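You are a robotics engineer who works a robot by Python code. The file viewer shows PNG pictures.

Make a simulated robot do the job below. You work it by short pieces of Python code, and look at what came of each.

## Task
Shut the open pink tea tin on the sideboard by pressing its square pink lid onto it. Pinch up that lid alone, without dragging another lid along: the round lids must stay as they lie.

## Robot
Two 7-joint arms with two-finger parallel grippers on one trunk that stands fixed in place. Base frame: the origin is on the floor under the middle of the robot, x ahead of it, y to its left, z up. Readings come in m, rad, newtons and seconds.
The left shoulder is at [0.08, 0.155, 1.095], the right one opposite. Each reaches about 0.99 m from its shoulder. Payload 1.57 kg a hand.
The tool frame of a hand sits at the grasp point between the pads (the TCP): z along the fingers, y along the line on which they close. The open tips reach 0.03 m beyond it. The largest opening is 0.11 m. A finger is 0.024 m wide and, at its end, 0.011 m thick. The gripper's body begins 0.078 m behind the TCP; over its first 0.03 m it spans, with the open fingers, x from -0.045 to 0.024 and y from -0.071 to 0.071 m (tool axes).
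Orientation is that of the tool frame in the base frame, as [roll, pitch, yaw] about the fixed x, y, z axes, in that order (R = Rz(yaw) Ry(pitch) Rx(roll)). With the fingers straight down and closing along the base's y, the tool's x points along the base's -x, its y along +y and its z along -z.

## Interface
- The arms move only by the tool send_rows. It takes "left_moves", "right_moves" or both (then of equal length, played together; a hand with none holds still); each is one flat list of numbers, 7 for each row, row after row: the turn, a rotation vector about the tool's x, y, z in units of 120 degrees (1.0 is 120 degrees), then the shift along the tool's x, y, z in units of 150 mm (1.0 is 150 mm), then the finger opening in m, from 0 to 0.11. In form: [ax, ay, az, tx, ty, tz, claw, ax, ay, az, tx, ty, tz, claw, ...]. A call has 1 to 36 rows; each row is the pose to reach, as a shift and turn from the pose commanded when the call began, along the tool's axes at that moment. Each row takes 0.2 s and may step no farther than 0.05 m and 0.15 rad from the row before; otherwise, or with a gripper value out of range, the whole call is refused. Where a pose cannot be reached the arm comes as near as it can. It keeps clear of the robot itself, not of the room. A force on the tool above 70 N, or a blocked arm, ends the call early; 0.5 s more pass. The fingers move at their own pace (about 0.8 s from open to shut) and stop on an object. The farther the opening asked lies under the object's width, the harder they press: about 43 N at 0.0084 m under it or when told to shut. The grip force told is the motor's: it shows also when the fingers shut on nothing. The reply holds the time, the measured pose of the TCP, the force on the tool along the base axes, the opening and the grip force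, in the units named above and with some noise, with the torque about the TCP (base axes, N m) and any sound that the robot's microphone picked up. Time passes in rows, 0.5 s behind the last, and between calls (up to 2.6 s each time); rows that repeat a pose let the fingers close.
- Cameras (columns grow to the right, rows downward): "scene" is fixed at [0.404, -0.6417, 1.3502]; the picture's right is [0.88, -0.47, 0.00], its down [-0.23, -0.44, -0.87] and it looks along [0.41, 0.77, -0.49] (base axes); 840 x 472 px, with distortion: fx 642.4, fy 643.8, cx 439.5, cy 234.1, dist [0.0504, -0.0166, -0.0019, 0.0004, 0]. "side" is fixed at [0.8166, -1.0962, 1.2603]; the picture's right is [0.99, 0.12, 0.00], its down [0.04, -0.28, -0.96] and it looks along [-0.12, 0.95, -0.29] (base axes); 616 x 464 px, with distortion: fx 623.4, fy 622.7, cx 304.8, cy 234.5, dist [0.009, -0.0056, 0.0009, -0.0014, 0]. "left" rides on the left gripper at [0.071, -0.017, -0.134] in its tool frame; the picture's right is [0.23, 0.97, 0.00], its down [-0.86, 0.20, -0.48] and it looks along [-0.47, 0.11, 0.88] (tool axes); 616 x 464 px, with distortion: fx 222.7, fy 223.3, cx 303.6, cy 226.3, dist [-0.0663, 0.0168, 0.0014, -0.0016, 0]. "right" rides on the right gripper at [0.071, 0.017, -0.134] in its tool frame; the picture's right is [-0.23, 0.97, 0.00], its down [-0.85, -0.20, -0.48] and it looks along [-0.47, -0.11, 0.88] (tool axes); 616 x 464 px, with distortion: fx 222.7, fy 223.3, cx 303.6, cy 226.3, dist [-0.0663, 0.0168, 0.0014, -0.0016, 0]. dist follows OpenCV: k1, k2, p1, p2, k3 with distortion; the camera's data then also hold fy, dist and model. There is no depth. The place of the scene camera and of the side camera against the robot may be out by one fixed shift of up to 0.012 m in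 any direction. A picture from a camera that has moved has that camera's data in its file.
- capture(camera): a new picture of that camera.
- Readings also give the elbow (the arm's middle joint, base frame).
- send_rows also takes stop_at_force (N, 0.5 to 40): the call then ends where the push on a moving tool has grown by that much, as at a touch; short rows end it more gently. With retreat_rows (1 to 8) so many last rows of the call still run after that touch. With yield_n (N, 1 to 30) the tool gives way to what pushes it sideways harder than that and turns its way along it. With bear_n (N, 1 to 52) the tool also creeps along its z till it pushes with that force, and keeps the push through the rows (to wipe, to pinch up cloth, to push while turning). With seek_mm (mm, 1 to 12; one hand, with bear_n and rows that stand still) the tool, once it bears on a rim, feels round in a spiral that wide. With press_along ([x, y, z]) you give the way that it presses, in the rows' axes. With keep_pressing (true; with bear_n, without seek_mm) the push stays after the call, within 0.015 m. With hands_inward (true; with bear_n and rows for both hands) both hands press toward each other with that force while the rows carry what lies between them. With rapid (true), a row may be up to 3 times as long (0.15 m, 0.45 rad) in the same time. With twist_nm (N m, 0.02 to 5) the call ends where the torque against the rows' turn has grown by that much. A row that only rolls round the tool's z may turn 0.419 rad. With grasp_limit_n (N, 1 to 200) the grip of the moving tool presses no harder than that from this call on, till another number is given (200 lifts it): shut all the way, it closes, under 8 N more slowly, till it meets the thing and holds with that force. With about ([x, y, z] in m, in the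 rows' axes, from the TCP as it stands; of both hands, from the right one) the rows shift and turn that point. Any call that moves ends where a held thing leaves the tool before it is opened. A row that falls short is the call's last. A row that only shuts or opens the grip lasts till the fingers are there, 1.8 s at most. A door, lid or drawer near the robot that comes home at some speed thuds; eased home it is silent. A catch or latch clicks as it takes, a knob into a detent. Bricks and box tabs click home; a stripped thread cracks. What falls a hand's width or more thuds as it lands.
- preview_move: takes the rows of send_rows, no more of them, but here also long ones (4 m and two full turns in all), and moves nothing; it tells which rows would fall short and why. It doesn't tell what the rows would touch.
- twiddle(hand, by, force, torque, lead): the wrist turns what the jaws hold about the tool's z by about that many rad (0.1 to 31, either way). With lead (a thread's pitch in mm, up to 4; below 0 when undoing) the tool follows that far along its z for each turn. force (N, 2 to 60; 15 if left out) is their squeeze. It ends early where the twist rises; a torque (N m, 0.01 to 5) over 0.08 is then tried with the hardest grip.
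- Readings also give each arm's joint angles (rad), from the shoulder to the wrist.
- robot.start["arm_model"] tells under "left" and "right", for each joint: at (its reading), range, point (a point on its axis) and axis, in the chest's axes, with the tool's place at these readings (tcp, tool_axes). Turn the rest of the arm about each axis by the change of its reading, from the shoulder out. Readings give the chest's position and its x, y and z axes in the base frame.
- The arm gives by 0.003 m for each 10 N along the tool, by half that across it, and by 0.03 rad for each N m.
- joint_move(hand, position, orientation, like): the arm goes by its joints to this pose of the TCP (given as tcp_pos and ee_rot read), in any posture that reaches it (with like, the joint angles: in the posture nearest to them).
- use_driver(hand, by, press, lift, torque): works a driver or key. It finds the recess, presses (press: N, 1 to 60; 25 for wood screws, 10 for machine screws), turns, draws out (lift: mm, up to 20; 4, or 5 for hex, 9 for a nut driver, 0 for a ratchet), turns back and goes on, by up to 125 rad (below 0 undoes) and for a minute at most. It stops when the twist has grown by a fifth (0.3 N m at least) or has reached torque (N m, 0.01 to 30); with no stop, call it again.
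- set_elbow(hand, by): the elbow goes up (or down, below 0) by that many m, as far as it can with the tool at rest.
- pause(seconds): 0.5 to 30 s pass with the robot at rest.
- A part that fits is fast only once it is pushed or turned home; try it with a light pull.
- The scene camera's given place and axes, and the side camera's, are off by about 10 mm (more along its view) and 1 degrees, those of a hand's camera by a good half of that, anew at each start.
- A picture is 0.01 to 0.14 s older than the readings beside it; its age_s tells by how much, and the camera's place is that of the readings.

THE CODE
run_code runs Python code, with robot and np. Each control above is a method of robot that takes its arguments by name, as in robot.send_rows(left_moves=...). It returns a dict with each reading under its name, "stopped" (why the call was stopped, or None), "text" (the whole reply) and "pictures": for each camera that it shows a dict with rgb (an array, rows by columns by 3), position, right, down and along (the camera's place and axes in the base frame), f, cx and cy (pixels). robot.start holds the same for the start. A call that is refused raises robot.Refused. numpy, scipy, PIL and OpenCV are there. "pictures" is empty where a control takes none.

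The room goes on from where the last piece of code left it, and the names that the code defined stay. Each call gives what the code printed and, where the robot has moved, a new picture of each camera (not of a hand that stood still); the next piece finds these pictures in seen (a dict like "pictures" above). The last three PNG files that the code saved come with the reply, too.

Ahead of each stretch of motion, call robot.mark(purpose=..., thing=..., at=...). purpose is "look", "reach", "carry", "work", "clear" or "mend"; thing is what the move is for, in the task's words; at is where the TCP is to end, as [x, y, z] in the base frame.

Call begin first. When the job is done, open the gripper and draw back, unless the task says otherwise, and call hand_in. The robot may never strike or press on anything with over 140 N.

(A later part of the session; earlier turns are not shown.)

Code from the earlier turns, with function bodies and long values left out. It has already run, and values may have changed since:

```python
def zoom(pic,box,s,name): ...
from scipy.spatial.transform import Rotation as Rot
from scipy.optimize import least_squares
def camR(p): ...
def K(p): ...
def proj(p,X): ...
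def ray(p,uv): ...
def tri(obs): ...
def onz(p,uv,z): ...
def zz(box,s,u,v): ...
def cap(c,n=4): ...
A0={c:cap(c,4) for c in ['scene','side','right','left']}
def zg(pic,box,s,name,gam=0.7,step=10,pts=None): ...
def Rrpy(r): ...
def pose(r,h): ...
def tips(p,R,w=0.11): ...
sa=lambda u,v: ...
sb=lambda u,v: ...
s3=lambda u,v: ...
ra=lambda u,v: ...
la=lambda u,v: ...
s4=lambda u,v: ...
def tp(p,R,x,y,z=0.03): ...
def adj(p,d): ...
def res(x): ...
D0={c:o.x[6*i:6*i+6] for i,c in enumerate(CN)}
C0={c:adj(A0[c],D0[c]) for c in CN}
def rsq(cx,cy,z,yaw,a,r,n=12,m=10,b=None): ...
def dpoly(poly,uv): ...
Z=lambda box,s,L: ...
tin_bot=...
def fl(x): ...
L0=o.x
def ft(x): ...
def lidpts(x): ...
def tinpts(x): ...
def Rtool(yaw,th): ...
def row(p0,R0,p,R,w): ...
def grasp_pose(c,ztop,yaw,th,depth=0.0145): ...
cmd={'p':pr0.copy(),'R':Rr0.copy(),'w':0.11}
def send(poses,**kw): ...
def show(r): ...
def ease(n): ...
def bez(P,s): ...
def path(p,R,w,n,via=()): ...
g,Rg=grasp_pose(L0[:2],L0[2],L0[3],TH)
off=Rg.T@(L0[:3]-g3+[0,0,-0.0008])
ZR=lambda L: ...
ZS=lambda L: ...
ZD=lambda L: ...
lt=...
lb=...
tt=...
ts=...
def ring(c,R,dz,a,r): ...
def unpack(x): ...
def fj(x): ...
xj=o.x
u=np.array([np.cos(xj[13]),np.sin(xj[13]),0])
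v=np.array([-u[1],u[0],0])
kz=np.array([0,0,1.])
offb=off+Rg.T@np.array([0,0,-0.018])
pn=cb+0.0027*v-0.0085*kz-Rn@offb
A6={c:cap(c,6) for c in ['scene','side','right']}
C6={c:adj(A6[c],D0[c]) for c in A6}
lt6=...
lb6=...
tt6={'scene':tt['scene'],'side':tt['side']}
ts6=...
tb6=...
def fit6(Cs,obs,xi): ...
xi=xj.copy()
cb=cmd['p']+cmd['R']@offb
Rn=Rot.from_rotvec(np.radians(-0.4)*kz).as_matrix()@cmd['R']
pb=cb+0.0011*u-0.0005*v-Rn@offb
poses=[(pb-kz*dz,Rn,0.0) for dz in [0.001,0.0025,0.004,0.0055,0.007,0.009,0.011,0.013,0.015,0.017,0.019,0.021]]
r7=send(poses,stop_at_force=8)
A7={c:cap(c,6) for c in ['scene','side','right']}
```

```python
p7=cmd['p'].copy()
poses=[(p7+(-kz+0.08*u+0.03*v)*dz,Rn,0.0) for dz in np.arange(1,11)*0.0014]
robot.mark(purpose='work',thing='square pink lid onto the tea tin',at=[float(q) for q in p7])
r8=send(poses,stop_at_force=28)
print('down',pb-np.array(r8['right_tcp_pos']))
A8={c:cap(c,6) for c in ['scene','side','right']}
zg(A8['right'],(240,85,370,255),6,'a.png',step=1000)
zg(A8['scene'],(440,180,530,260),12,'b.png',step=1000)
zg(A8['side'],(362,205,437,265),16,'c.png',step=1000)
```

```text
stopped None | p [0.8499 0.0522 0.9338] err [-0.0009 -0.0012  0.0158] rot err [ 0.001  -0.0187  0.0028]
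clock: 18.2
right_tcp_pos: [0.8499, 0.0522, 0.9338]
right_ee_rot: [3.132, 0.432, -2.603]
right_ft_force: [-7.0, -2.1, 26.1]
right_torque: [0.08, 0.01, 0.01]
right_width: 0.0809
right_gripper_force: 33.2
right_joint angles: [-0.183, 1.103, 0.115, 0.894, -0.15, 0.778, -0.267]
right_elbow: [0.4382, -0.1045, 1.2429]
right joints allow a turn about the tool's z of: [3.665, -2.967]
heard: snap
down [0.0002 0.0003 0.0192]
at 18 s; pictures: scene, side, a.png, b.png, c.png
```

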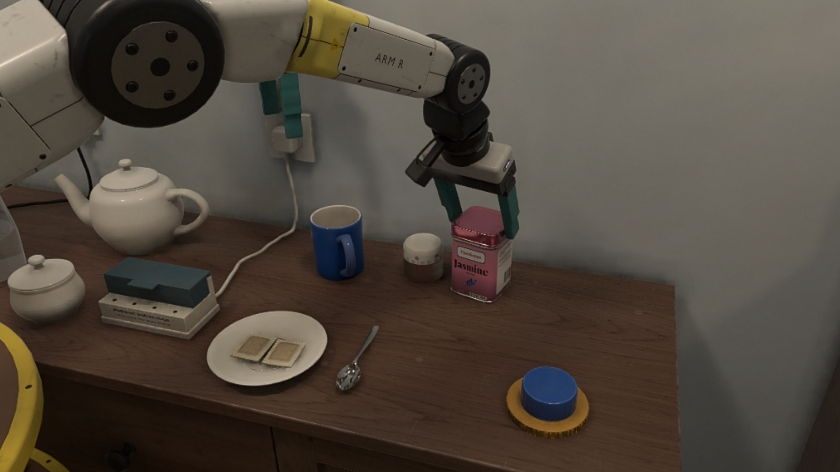

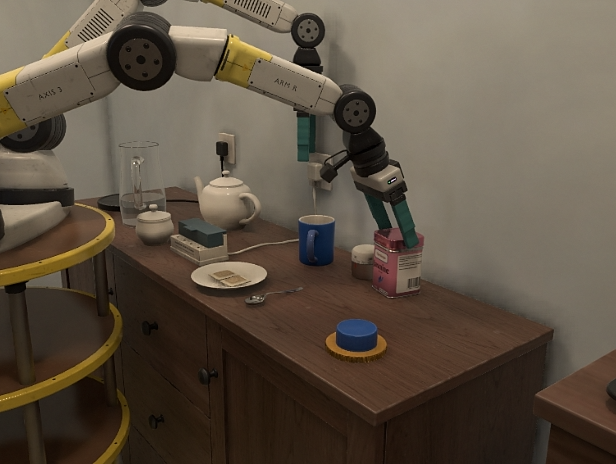

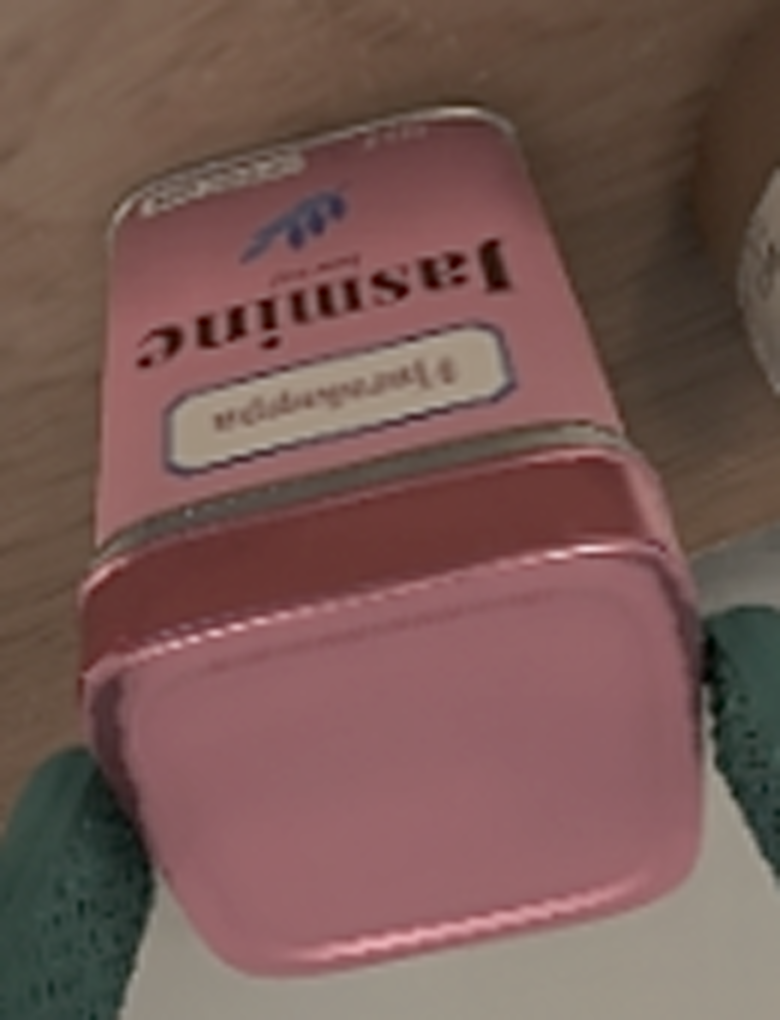

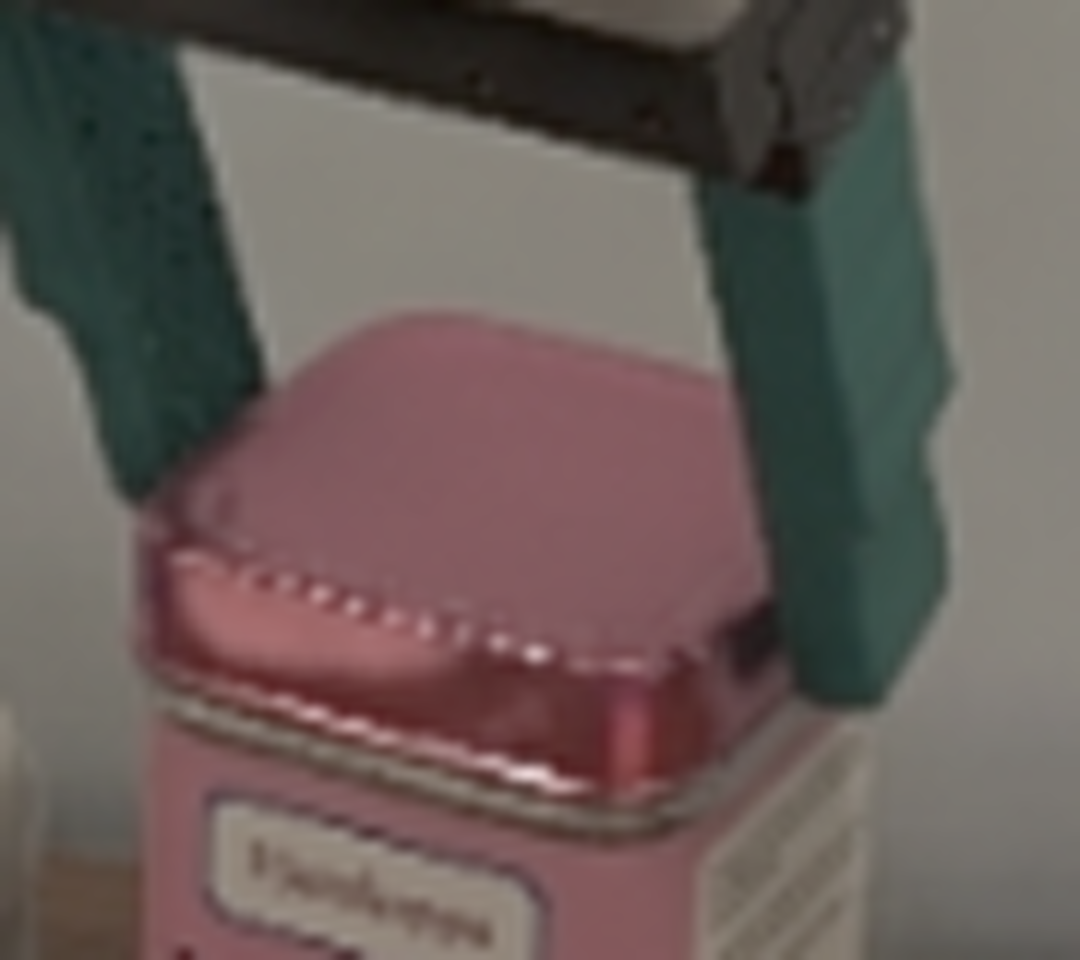

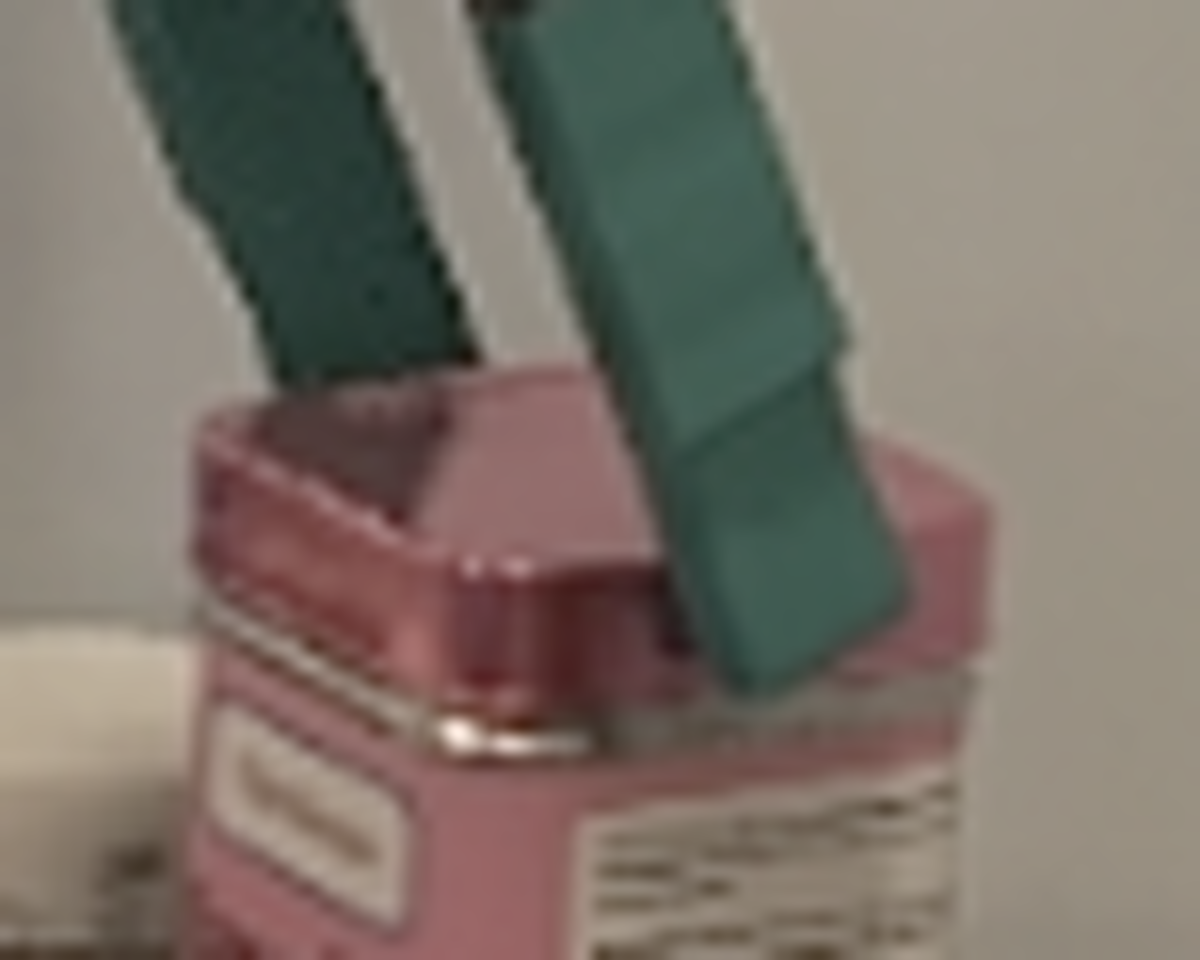

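```python
C8={c:adj(A8[c],D0[c]) for c in A8}
ZR6=lambda L:Z((240,85),6,L); ZS12=lambda L:Z((440,180),12,L)
lt8={'right':ZR6([(86,700),(120,662),(200,634),(310,606),(430,578),(530,556),(590,549),(650,549),(700,700),(705,800),(698,860),(660,902),(560,928),(400,962),(280,979),(215,955),(150,850)]),
'scene':ZS12([(430,309),(520,321),(620,348),(710,372),(350,328),(280,378),(200,452),(185,558),(320,598),(425,628),(538,653),(625,667)]),
'side':ZD([(197,435),(250,405),(400,386),(500,372),(575,363),(900,443),(992,505),(930,532),(640,562),(515,567),(470,565),(385,523),(270,466)])}
lb8={'right':ZR6([(78,610),(95,574),(150,546),(265,514),(380,485),(490,457),(570,443),(625,448),(655,478)]),
'scene':ZS12([(135,645),(180,686),(280,716),(400,750),(520,783),(610,802),(690,785),(740,742)]),
'side':ZD([(190,560),(245,603),(330,655),(420,707),(500,722),(620,716),(850,681),(940,668),(990,645)])}
ts8={'right':ZR6([(93,565),(130,532),(190,511),(300,482),(420,453),(530,427),(590,427),(630,445)]),'scene':ts['scene'],'side':ts['side']}
tb8={'right':ZR6([(110,228),(140,188),(200,166),(300,140),(400,115),(460,108),(500,118)]),'scene':tin_bot['scene'],'side':tin_bot['side']}
xi=xj.copy();xi[:3]=xj[10:13]+[0,0,-0.014]
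x8=fit6(C8,[lt8,lb8,{},ts8,tb8],xi); print('lid height',xj[9],'bead below rim',xj[16])
# blue lid's top tells the pink lid's inner depth
bt={'side':Z((300,260),8,[(450,473),(360,486),(300,525),(340,590),(450,613),(560,592),(615,545),(550,487)]),'scene':Z((485,310),8,[(310,630),(400,715),(540,748),(660,722),(735,640)])}
def circ(x): t=np.linspace(0,2*np.pi,100,endpoint=False);return np.c_[x[0]+x[3]*np.cos(t),x[1]+x[3]*np.sin(t),np.full(100,x[2])]
ob=least_squares(lambda x:np.concatenate([dpoly(proj(C0[c],circ(x)),bt[c]) for c in bt]),[0.79,-0.198,0.84,0.03],x_scale=0.01);print(ob.x,'pink bottom was',L0[2]-L0[6],'top',L0[2])
```

```text
tin-lid in tin axes [-0.001  -0.0001  0.0145] dyaw 0.054729727718366414 tilt [-0.1185 -0.2737] 0.7225181496473095
lid height 0.017100584205985675 bead below rim 0.018596085939275808
[ 0.7914 -0.1979  0.8393  0.0307] pink bottom was 0.8254998056812253 top 0.8423060107641828
at 18 s; pictures: none, as the robot has not moved
```

```python
pp_=np.array([pb[0],pb[1],0.9378])
robot.mark(purpose='work',thing='square pink lid on the tea tin',at=[float(q) for q in pp_])
r9=send(path(pp_,Rn,0.0,6))
A9={c:cap(c,6) for c in ['scene','side','right']}
def pair(a,b,box,s,name):
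    x0,y0,x1,y1=box
    im=np.concatenate([a['rgb'][y0:y1,x0:x1],b['rgb'][y0:y1,x0:x1]],1)
    zg(im,(0,0,im.shape[1],im.shape[0]),s,name,step=1000)
pair(A8['right'],A9['right'],(240,85,370,255),5,'a.png')
pair(A8['side'],A9['side'],(365,215,432,305),10,'b.png')
```

```text
stopped None | p [0.8493 0.0527 0.9369] err [-0.0008  0.0002 -0.0009] rot err [-0.0055 -0.0005  0.0025]
clock: 19.7
right_tcp_pos: [0.8493, 0.0527, 0.9369]
right_ee_rot: [3.128, 0.413, -2.605]
right_ft_force: [0.9, -0.5, -3.0]
right_torque: [-0.02, 0.0, -0.01]
right_width: 0.0806
right_gripper_force: 32.4
right_joint angles: [-0.187, 1.096, 0.113, 0.888, -0.15, 0.806, -0.264]
right_elbow: [0.4398, -0.1094, 1.2518]
right joints allow a turn about the tool's z of: [3.665, -2.967]
at 20 s; pictures: scene, right, side, a.png, b.png
```

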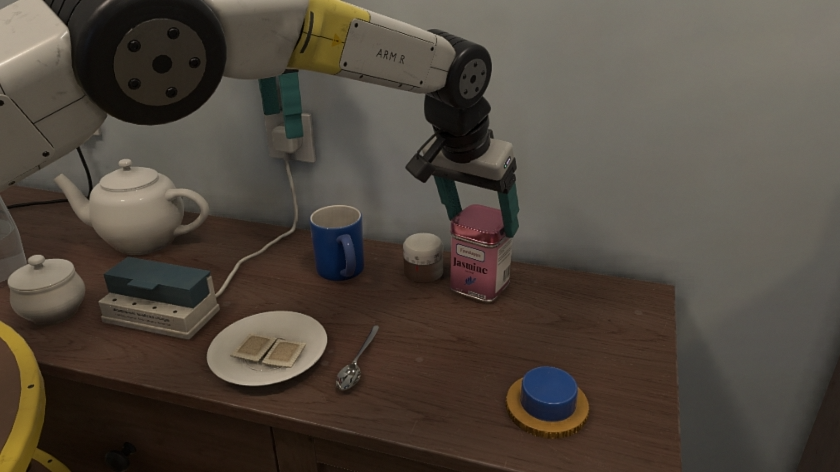

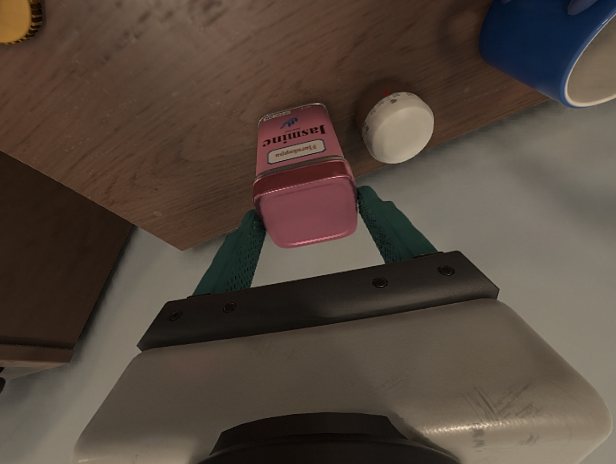

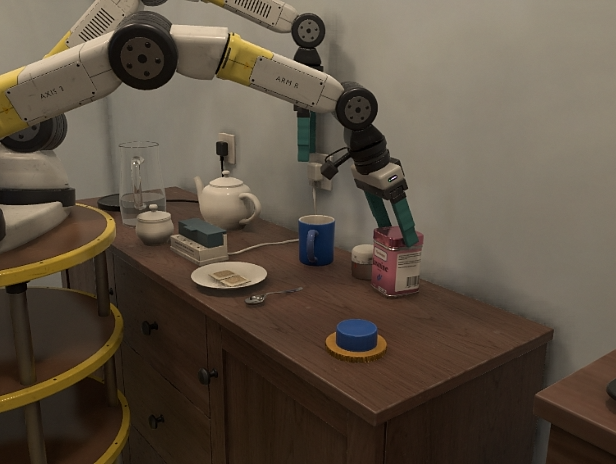

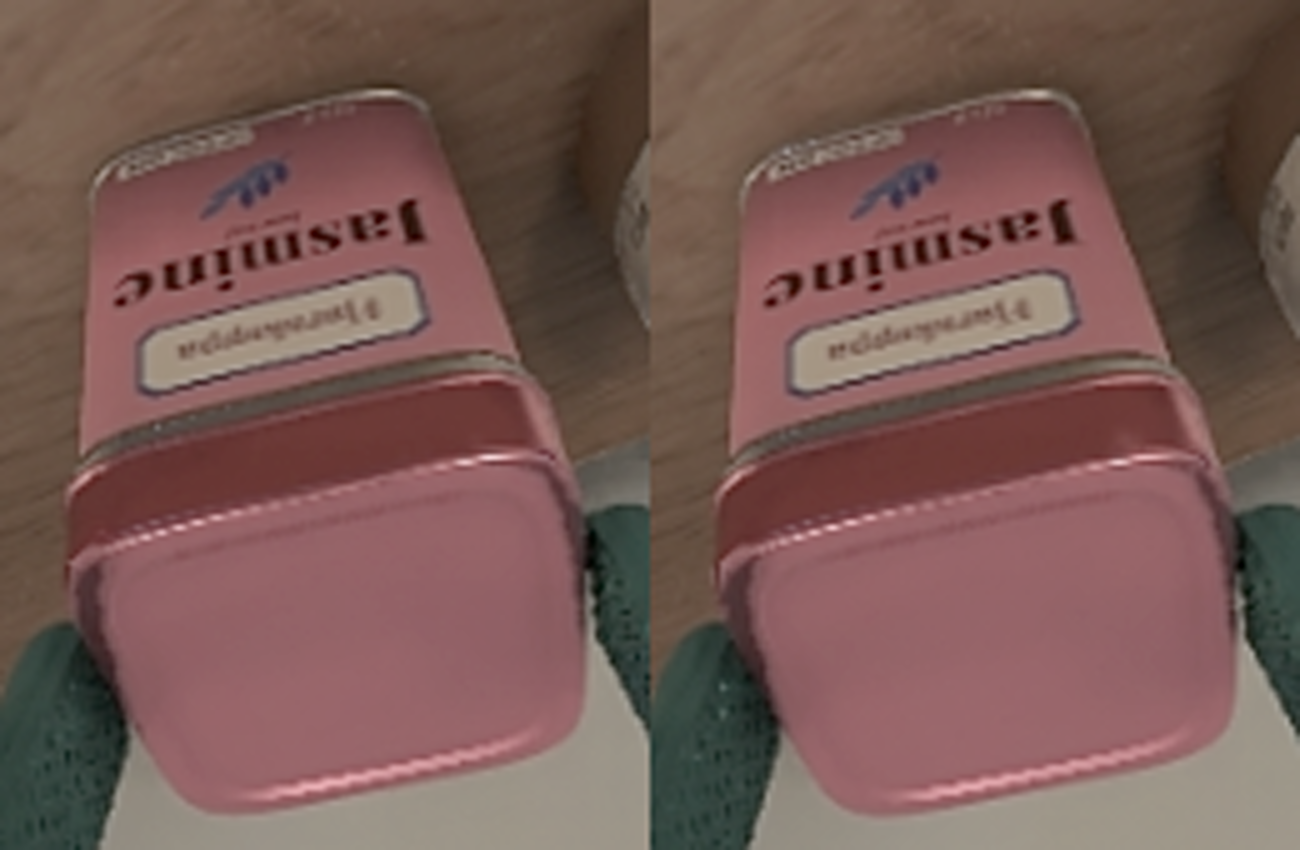

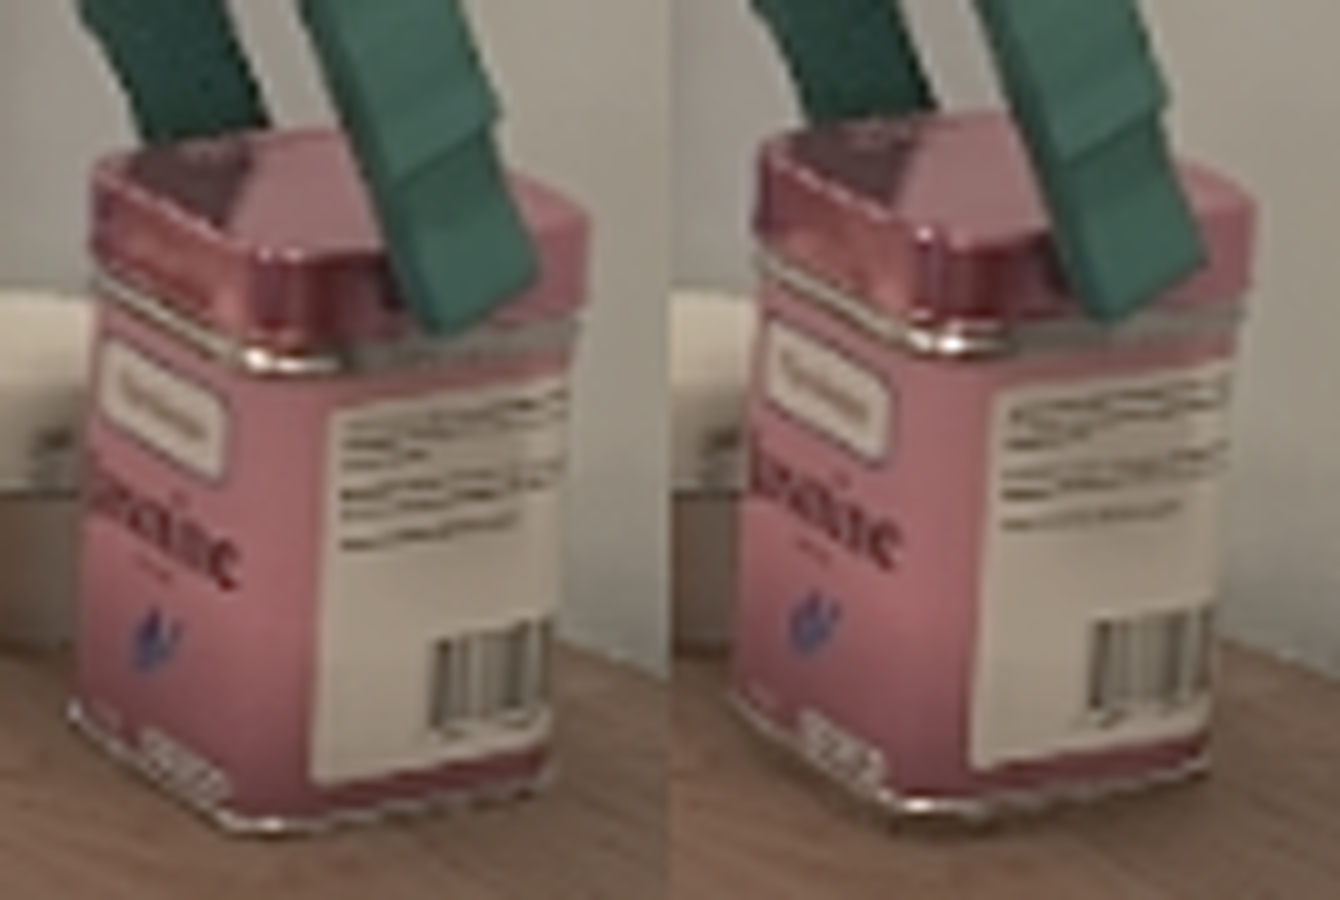

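```python
pd_=np.array([pb[0],pb[1],0.9328])
robot.mark(purpose='carry',thing='shut pink tea tin',at=[float(q) for q in pd_])
r10=send(path(pd_,Rn,0.0,3))
if r10['right_ft_force'][2]>-1.0:
    away=pd_-0.11*Rn[:,2]-0.02*u
    robot.mark(purpose='clear',thing='shut pink tea tin',at=[float(q) for q in away])
    r11=send([(pd_,Rn,0.105)]); 
    if r11['right_width']>0.095:
        r12=send(path(away,Rn,0.105,8,via=[pd_-0.06*Rn[:,2]]))
A10={c:cap(c,6) for c in ['scene','side','right']}
pair(A0['side'],A10['side'],(310,210,435,372),5,'a.png')
pair(A0['scene'],A10['scene'],(430,190,600,445),4,'b.png')
zg(A10['side'],(362,215,437,305),12,'c.png',step=1000)
```

```text
stopped None | p [0.85   0.0511 0.9326] err [-0.0001 -0.0014 -0.0002] rot err [-0.0061 -0.0067  0.0039]
clock: 21.0
right_tcp_pos: [0.85, 0.0511, 0.9326]
right_ee_rot: [3.132, 0.418, -2.602]
right_ft_force: [-0.2, -0.9, 2.7]
right_torque: [-0.03, -0.01, -0.01]
right_width: 0.0806
right_gripper_force: 32.8
right_joint angles: [-0.187, 1.101, 0.113, 0.89, -0.15, 0.798, -0.265]
right_elbow: [0.4409, -0.1069, 1.2455]
right joints allow a turn about the tool's z of: [3.665, -2.967]
stopped None | p [0.8496 0.0511 0.9322] err [-0.0005 -0.0014 -0.0006] rot err [-0.0071 -0.005   0.0039]
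clock: 22.5
right_tcp_pos: [0.8496, 0.0511, 0.9322]
right_ee_rot: [3.132, 0.416, -2.602]
right_ft_force: [0.7, 0.2, 0.5]
right_mean force: [-0.25, -0.2, 0.72]
right_torque: [0.02, 0.05, -0.01]
right_width: 0.1048
right_gripper_force: 0.0
right_joint angles: [-0.187, 1.1, 0.112, 0.892, -0.152, 0.798, -0.264]
right_elbow: [0.4392, -0.1044, 1.2514]
right joints allow a turn about the tool's z of: [3.665, -2.967]
stopped None | p [0.7956 0.0149 1.0341] err [-0.0003 -0.0028  0.0007] rot err [-0.0071 -0.005   0.0039]
clock: 24.7
right_tcp_pos: [0.7956, 0.0149, 1.0341]
right_ee_rot: [3.132, 0.416, -2.602]
right_ft_force: [0.2, 0.4, 0.7]
right_torque: [-0.03, 0.03, 0.02]
right_width: 0.1048
right_gripper_force: 0.0
right_joint angles: [-0.155, 0.803, 0.124, 1.178, -0.138, 0.808, -0.267]
right_elbow: [0.3832, -0.1407, 1.3444]
right joints allow a turn about the tool's z of: [3.84, -3.142]
at 25 s; pictures: scene, right, side, a.png, b.png, c.png
```

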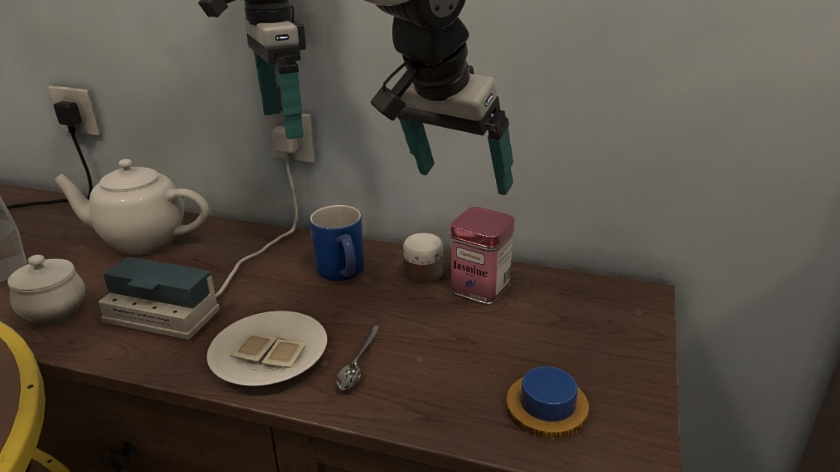

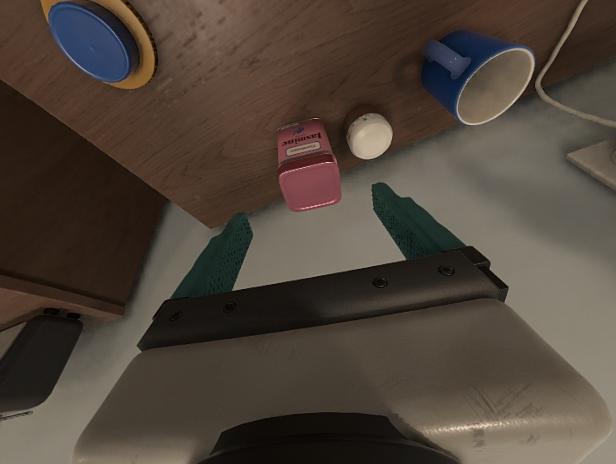

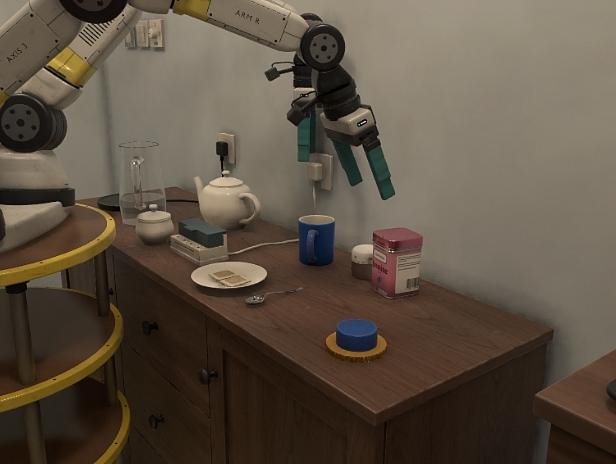

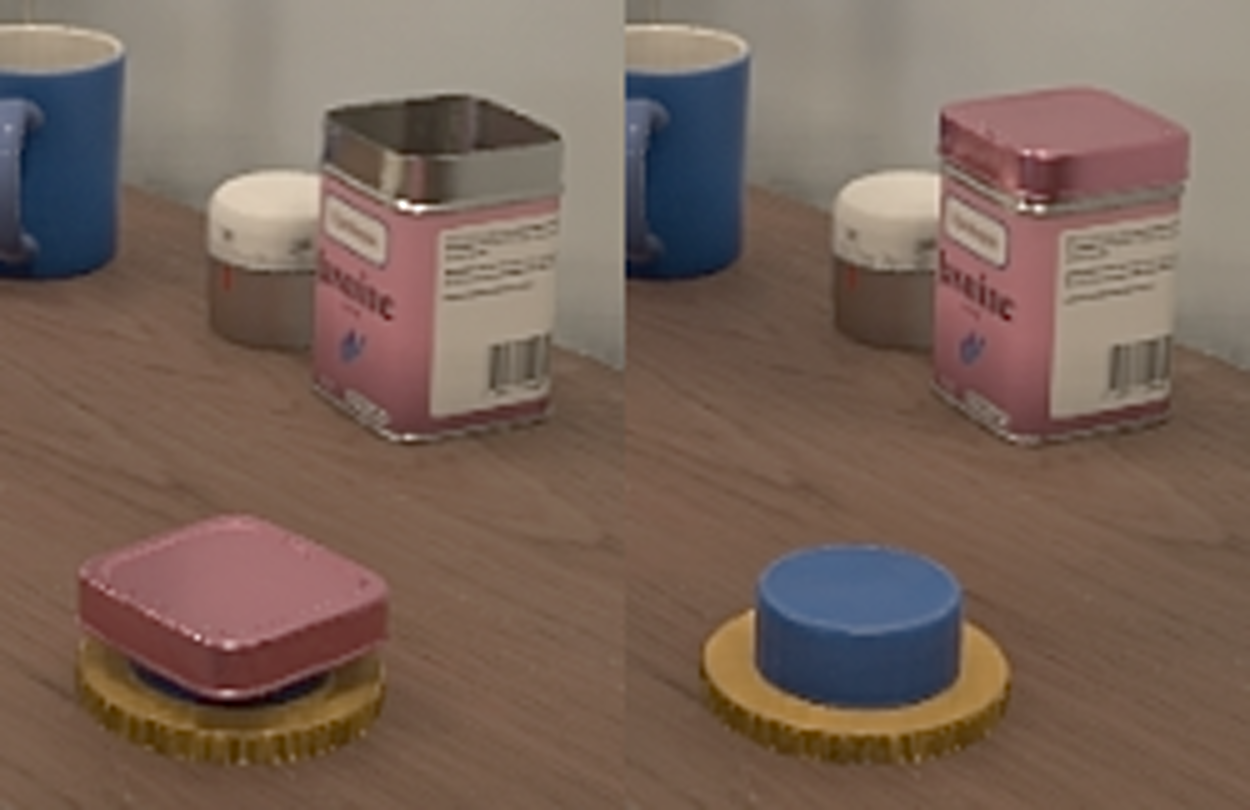

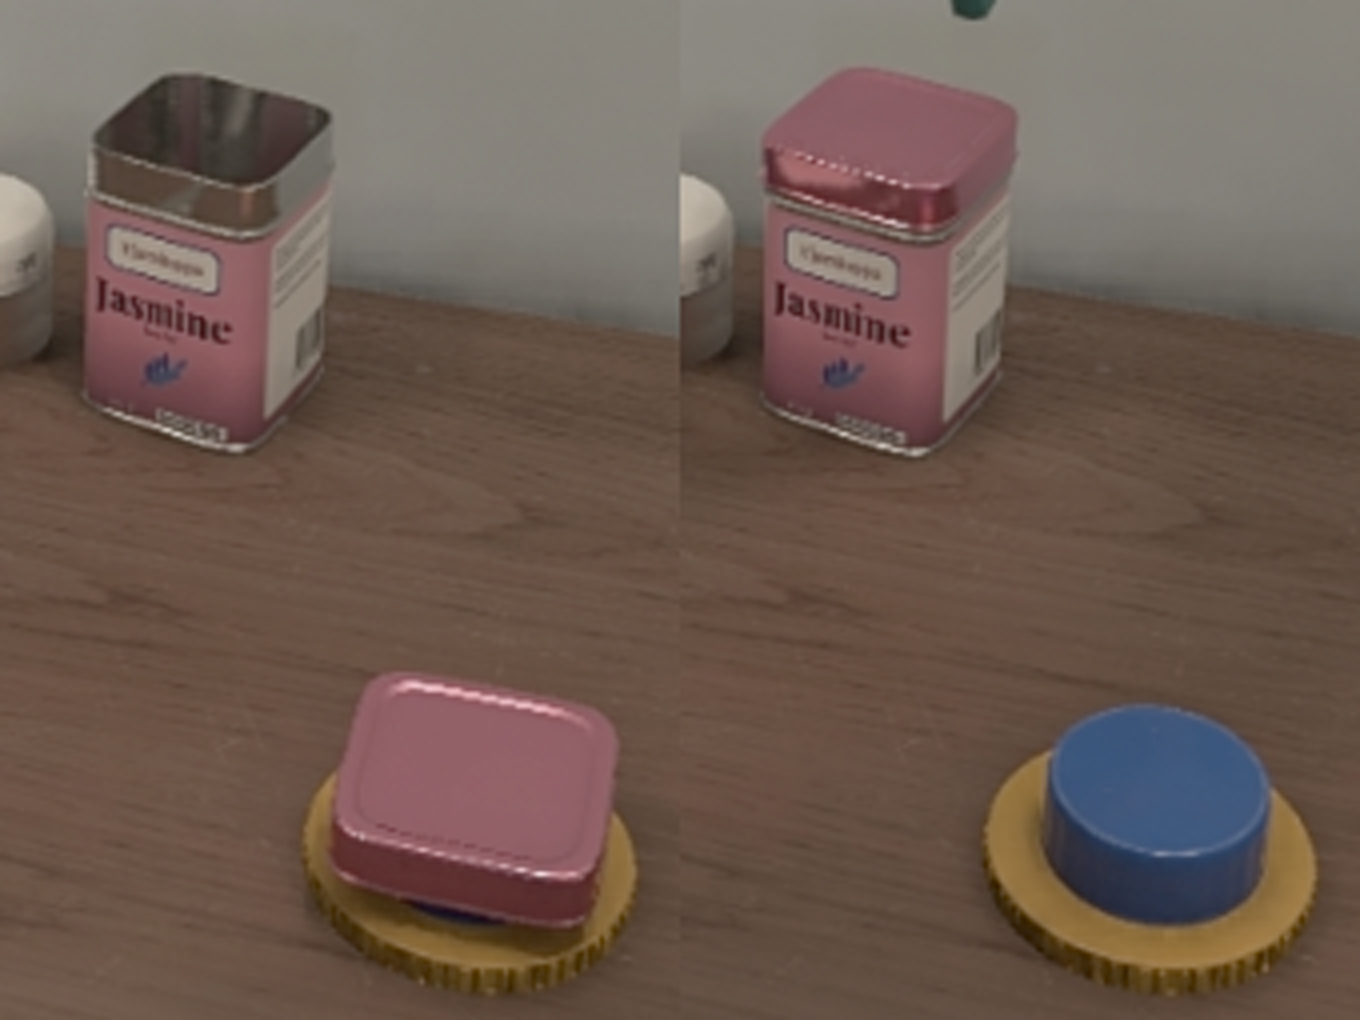

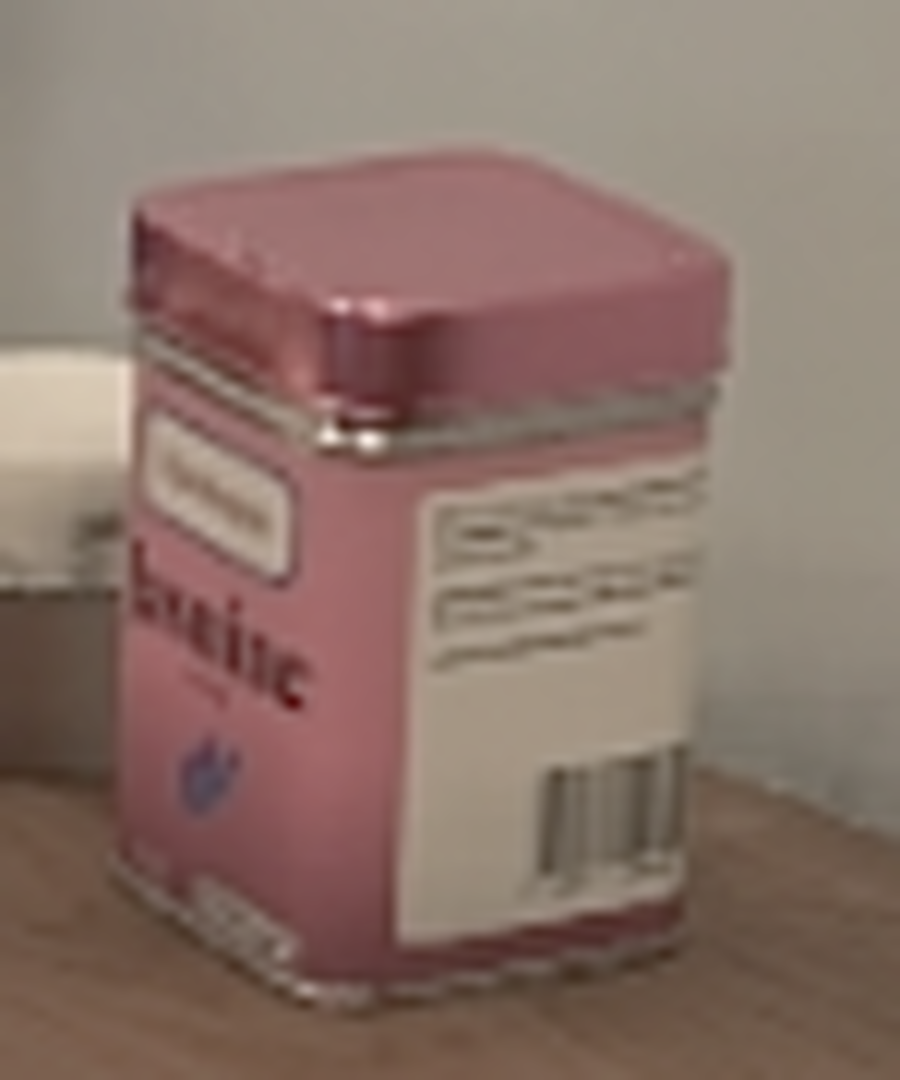

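Request:
hand_in()

```text
Handed in.
```

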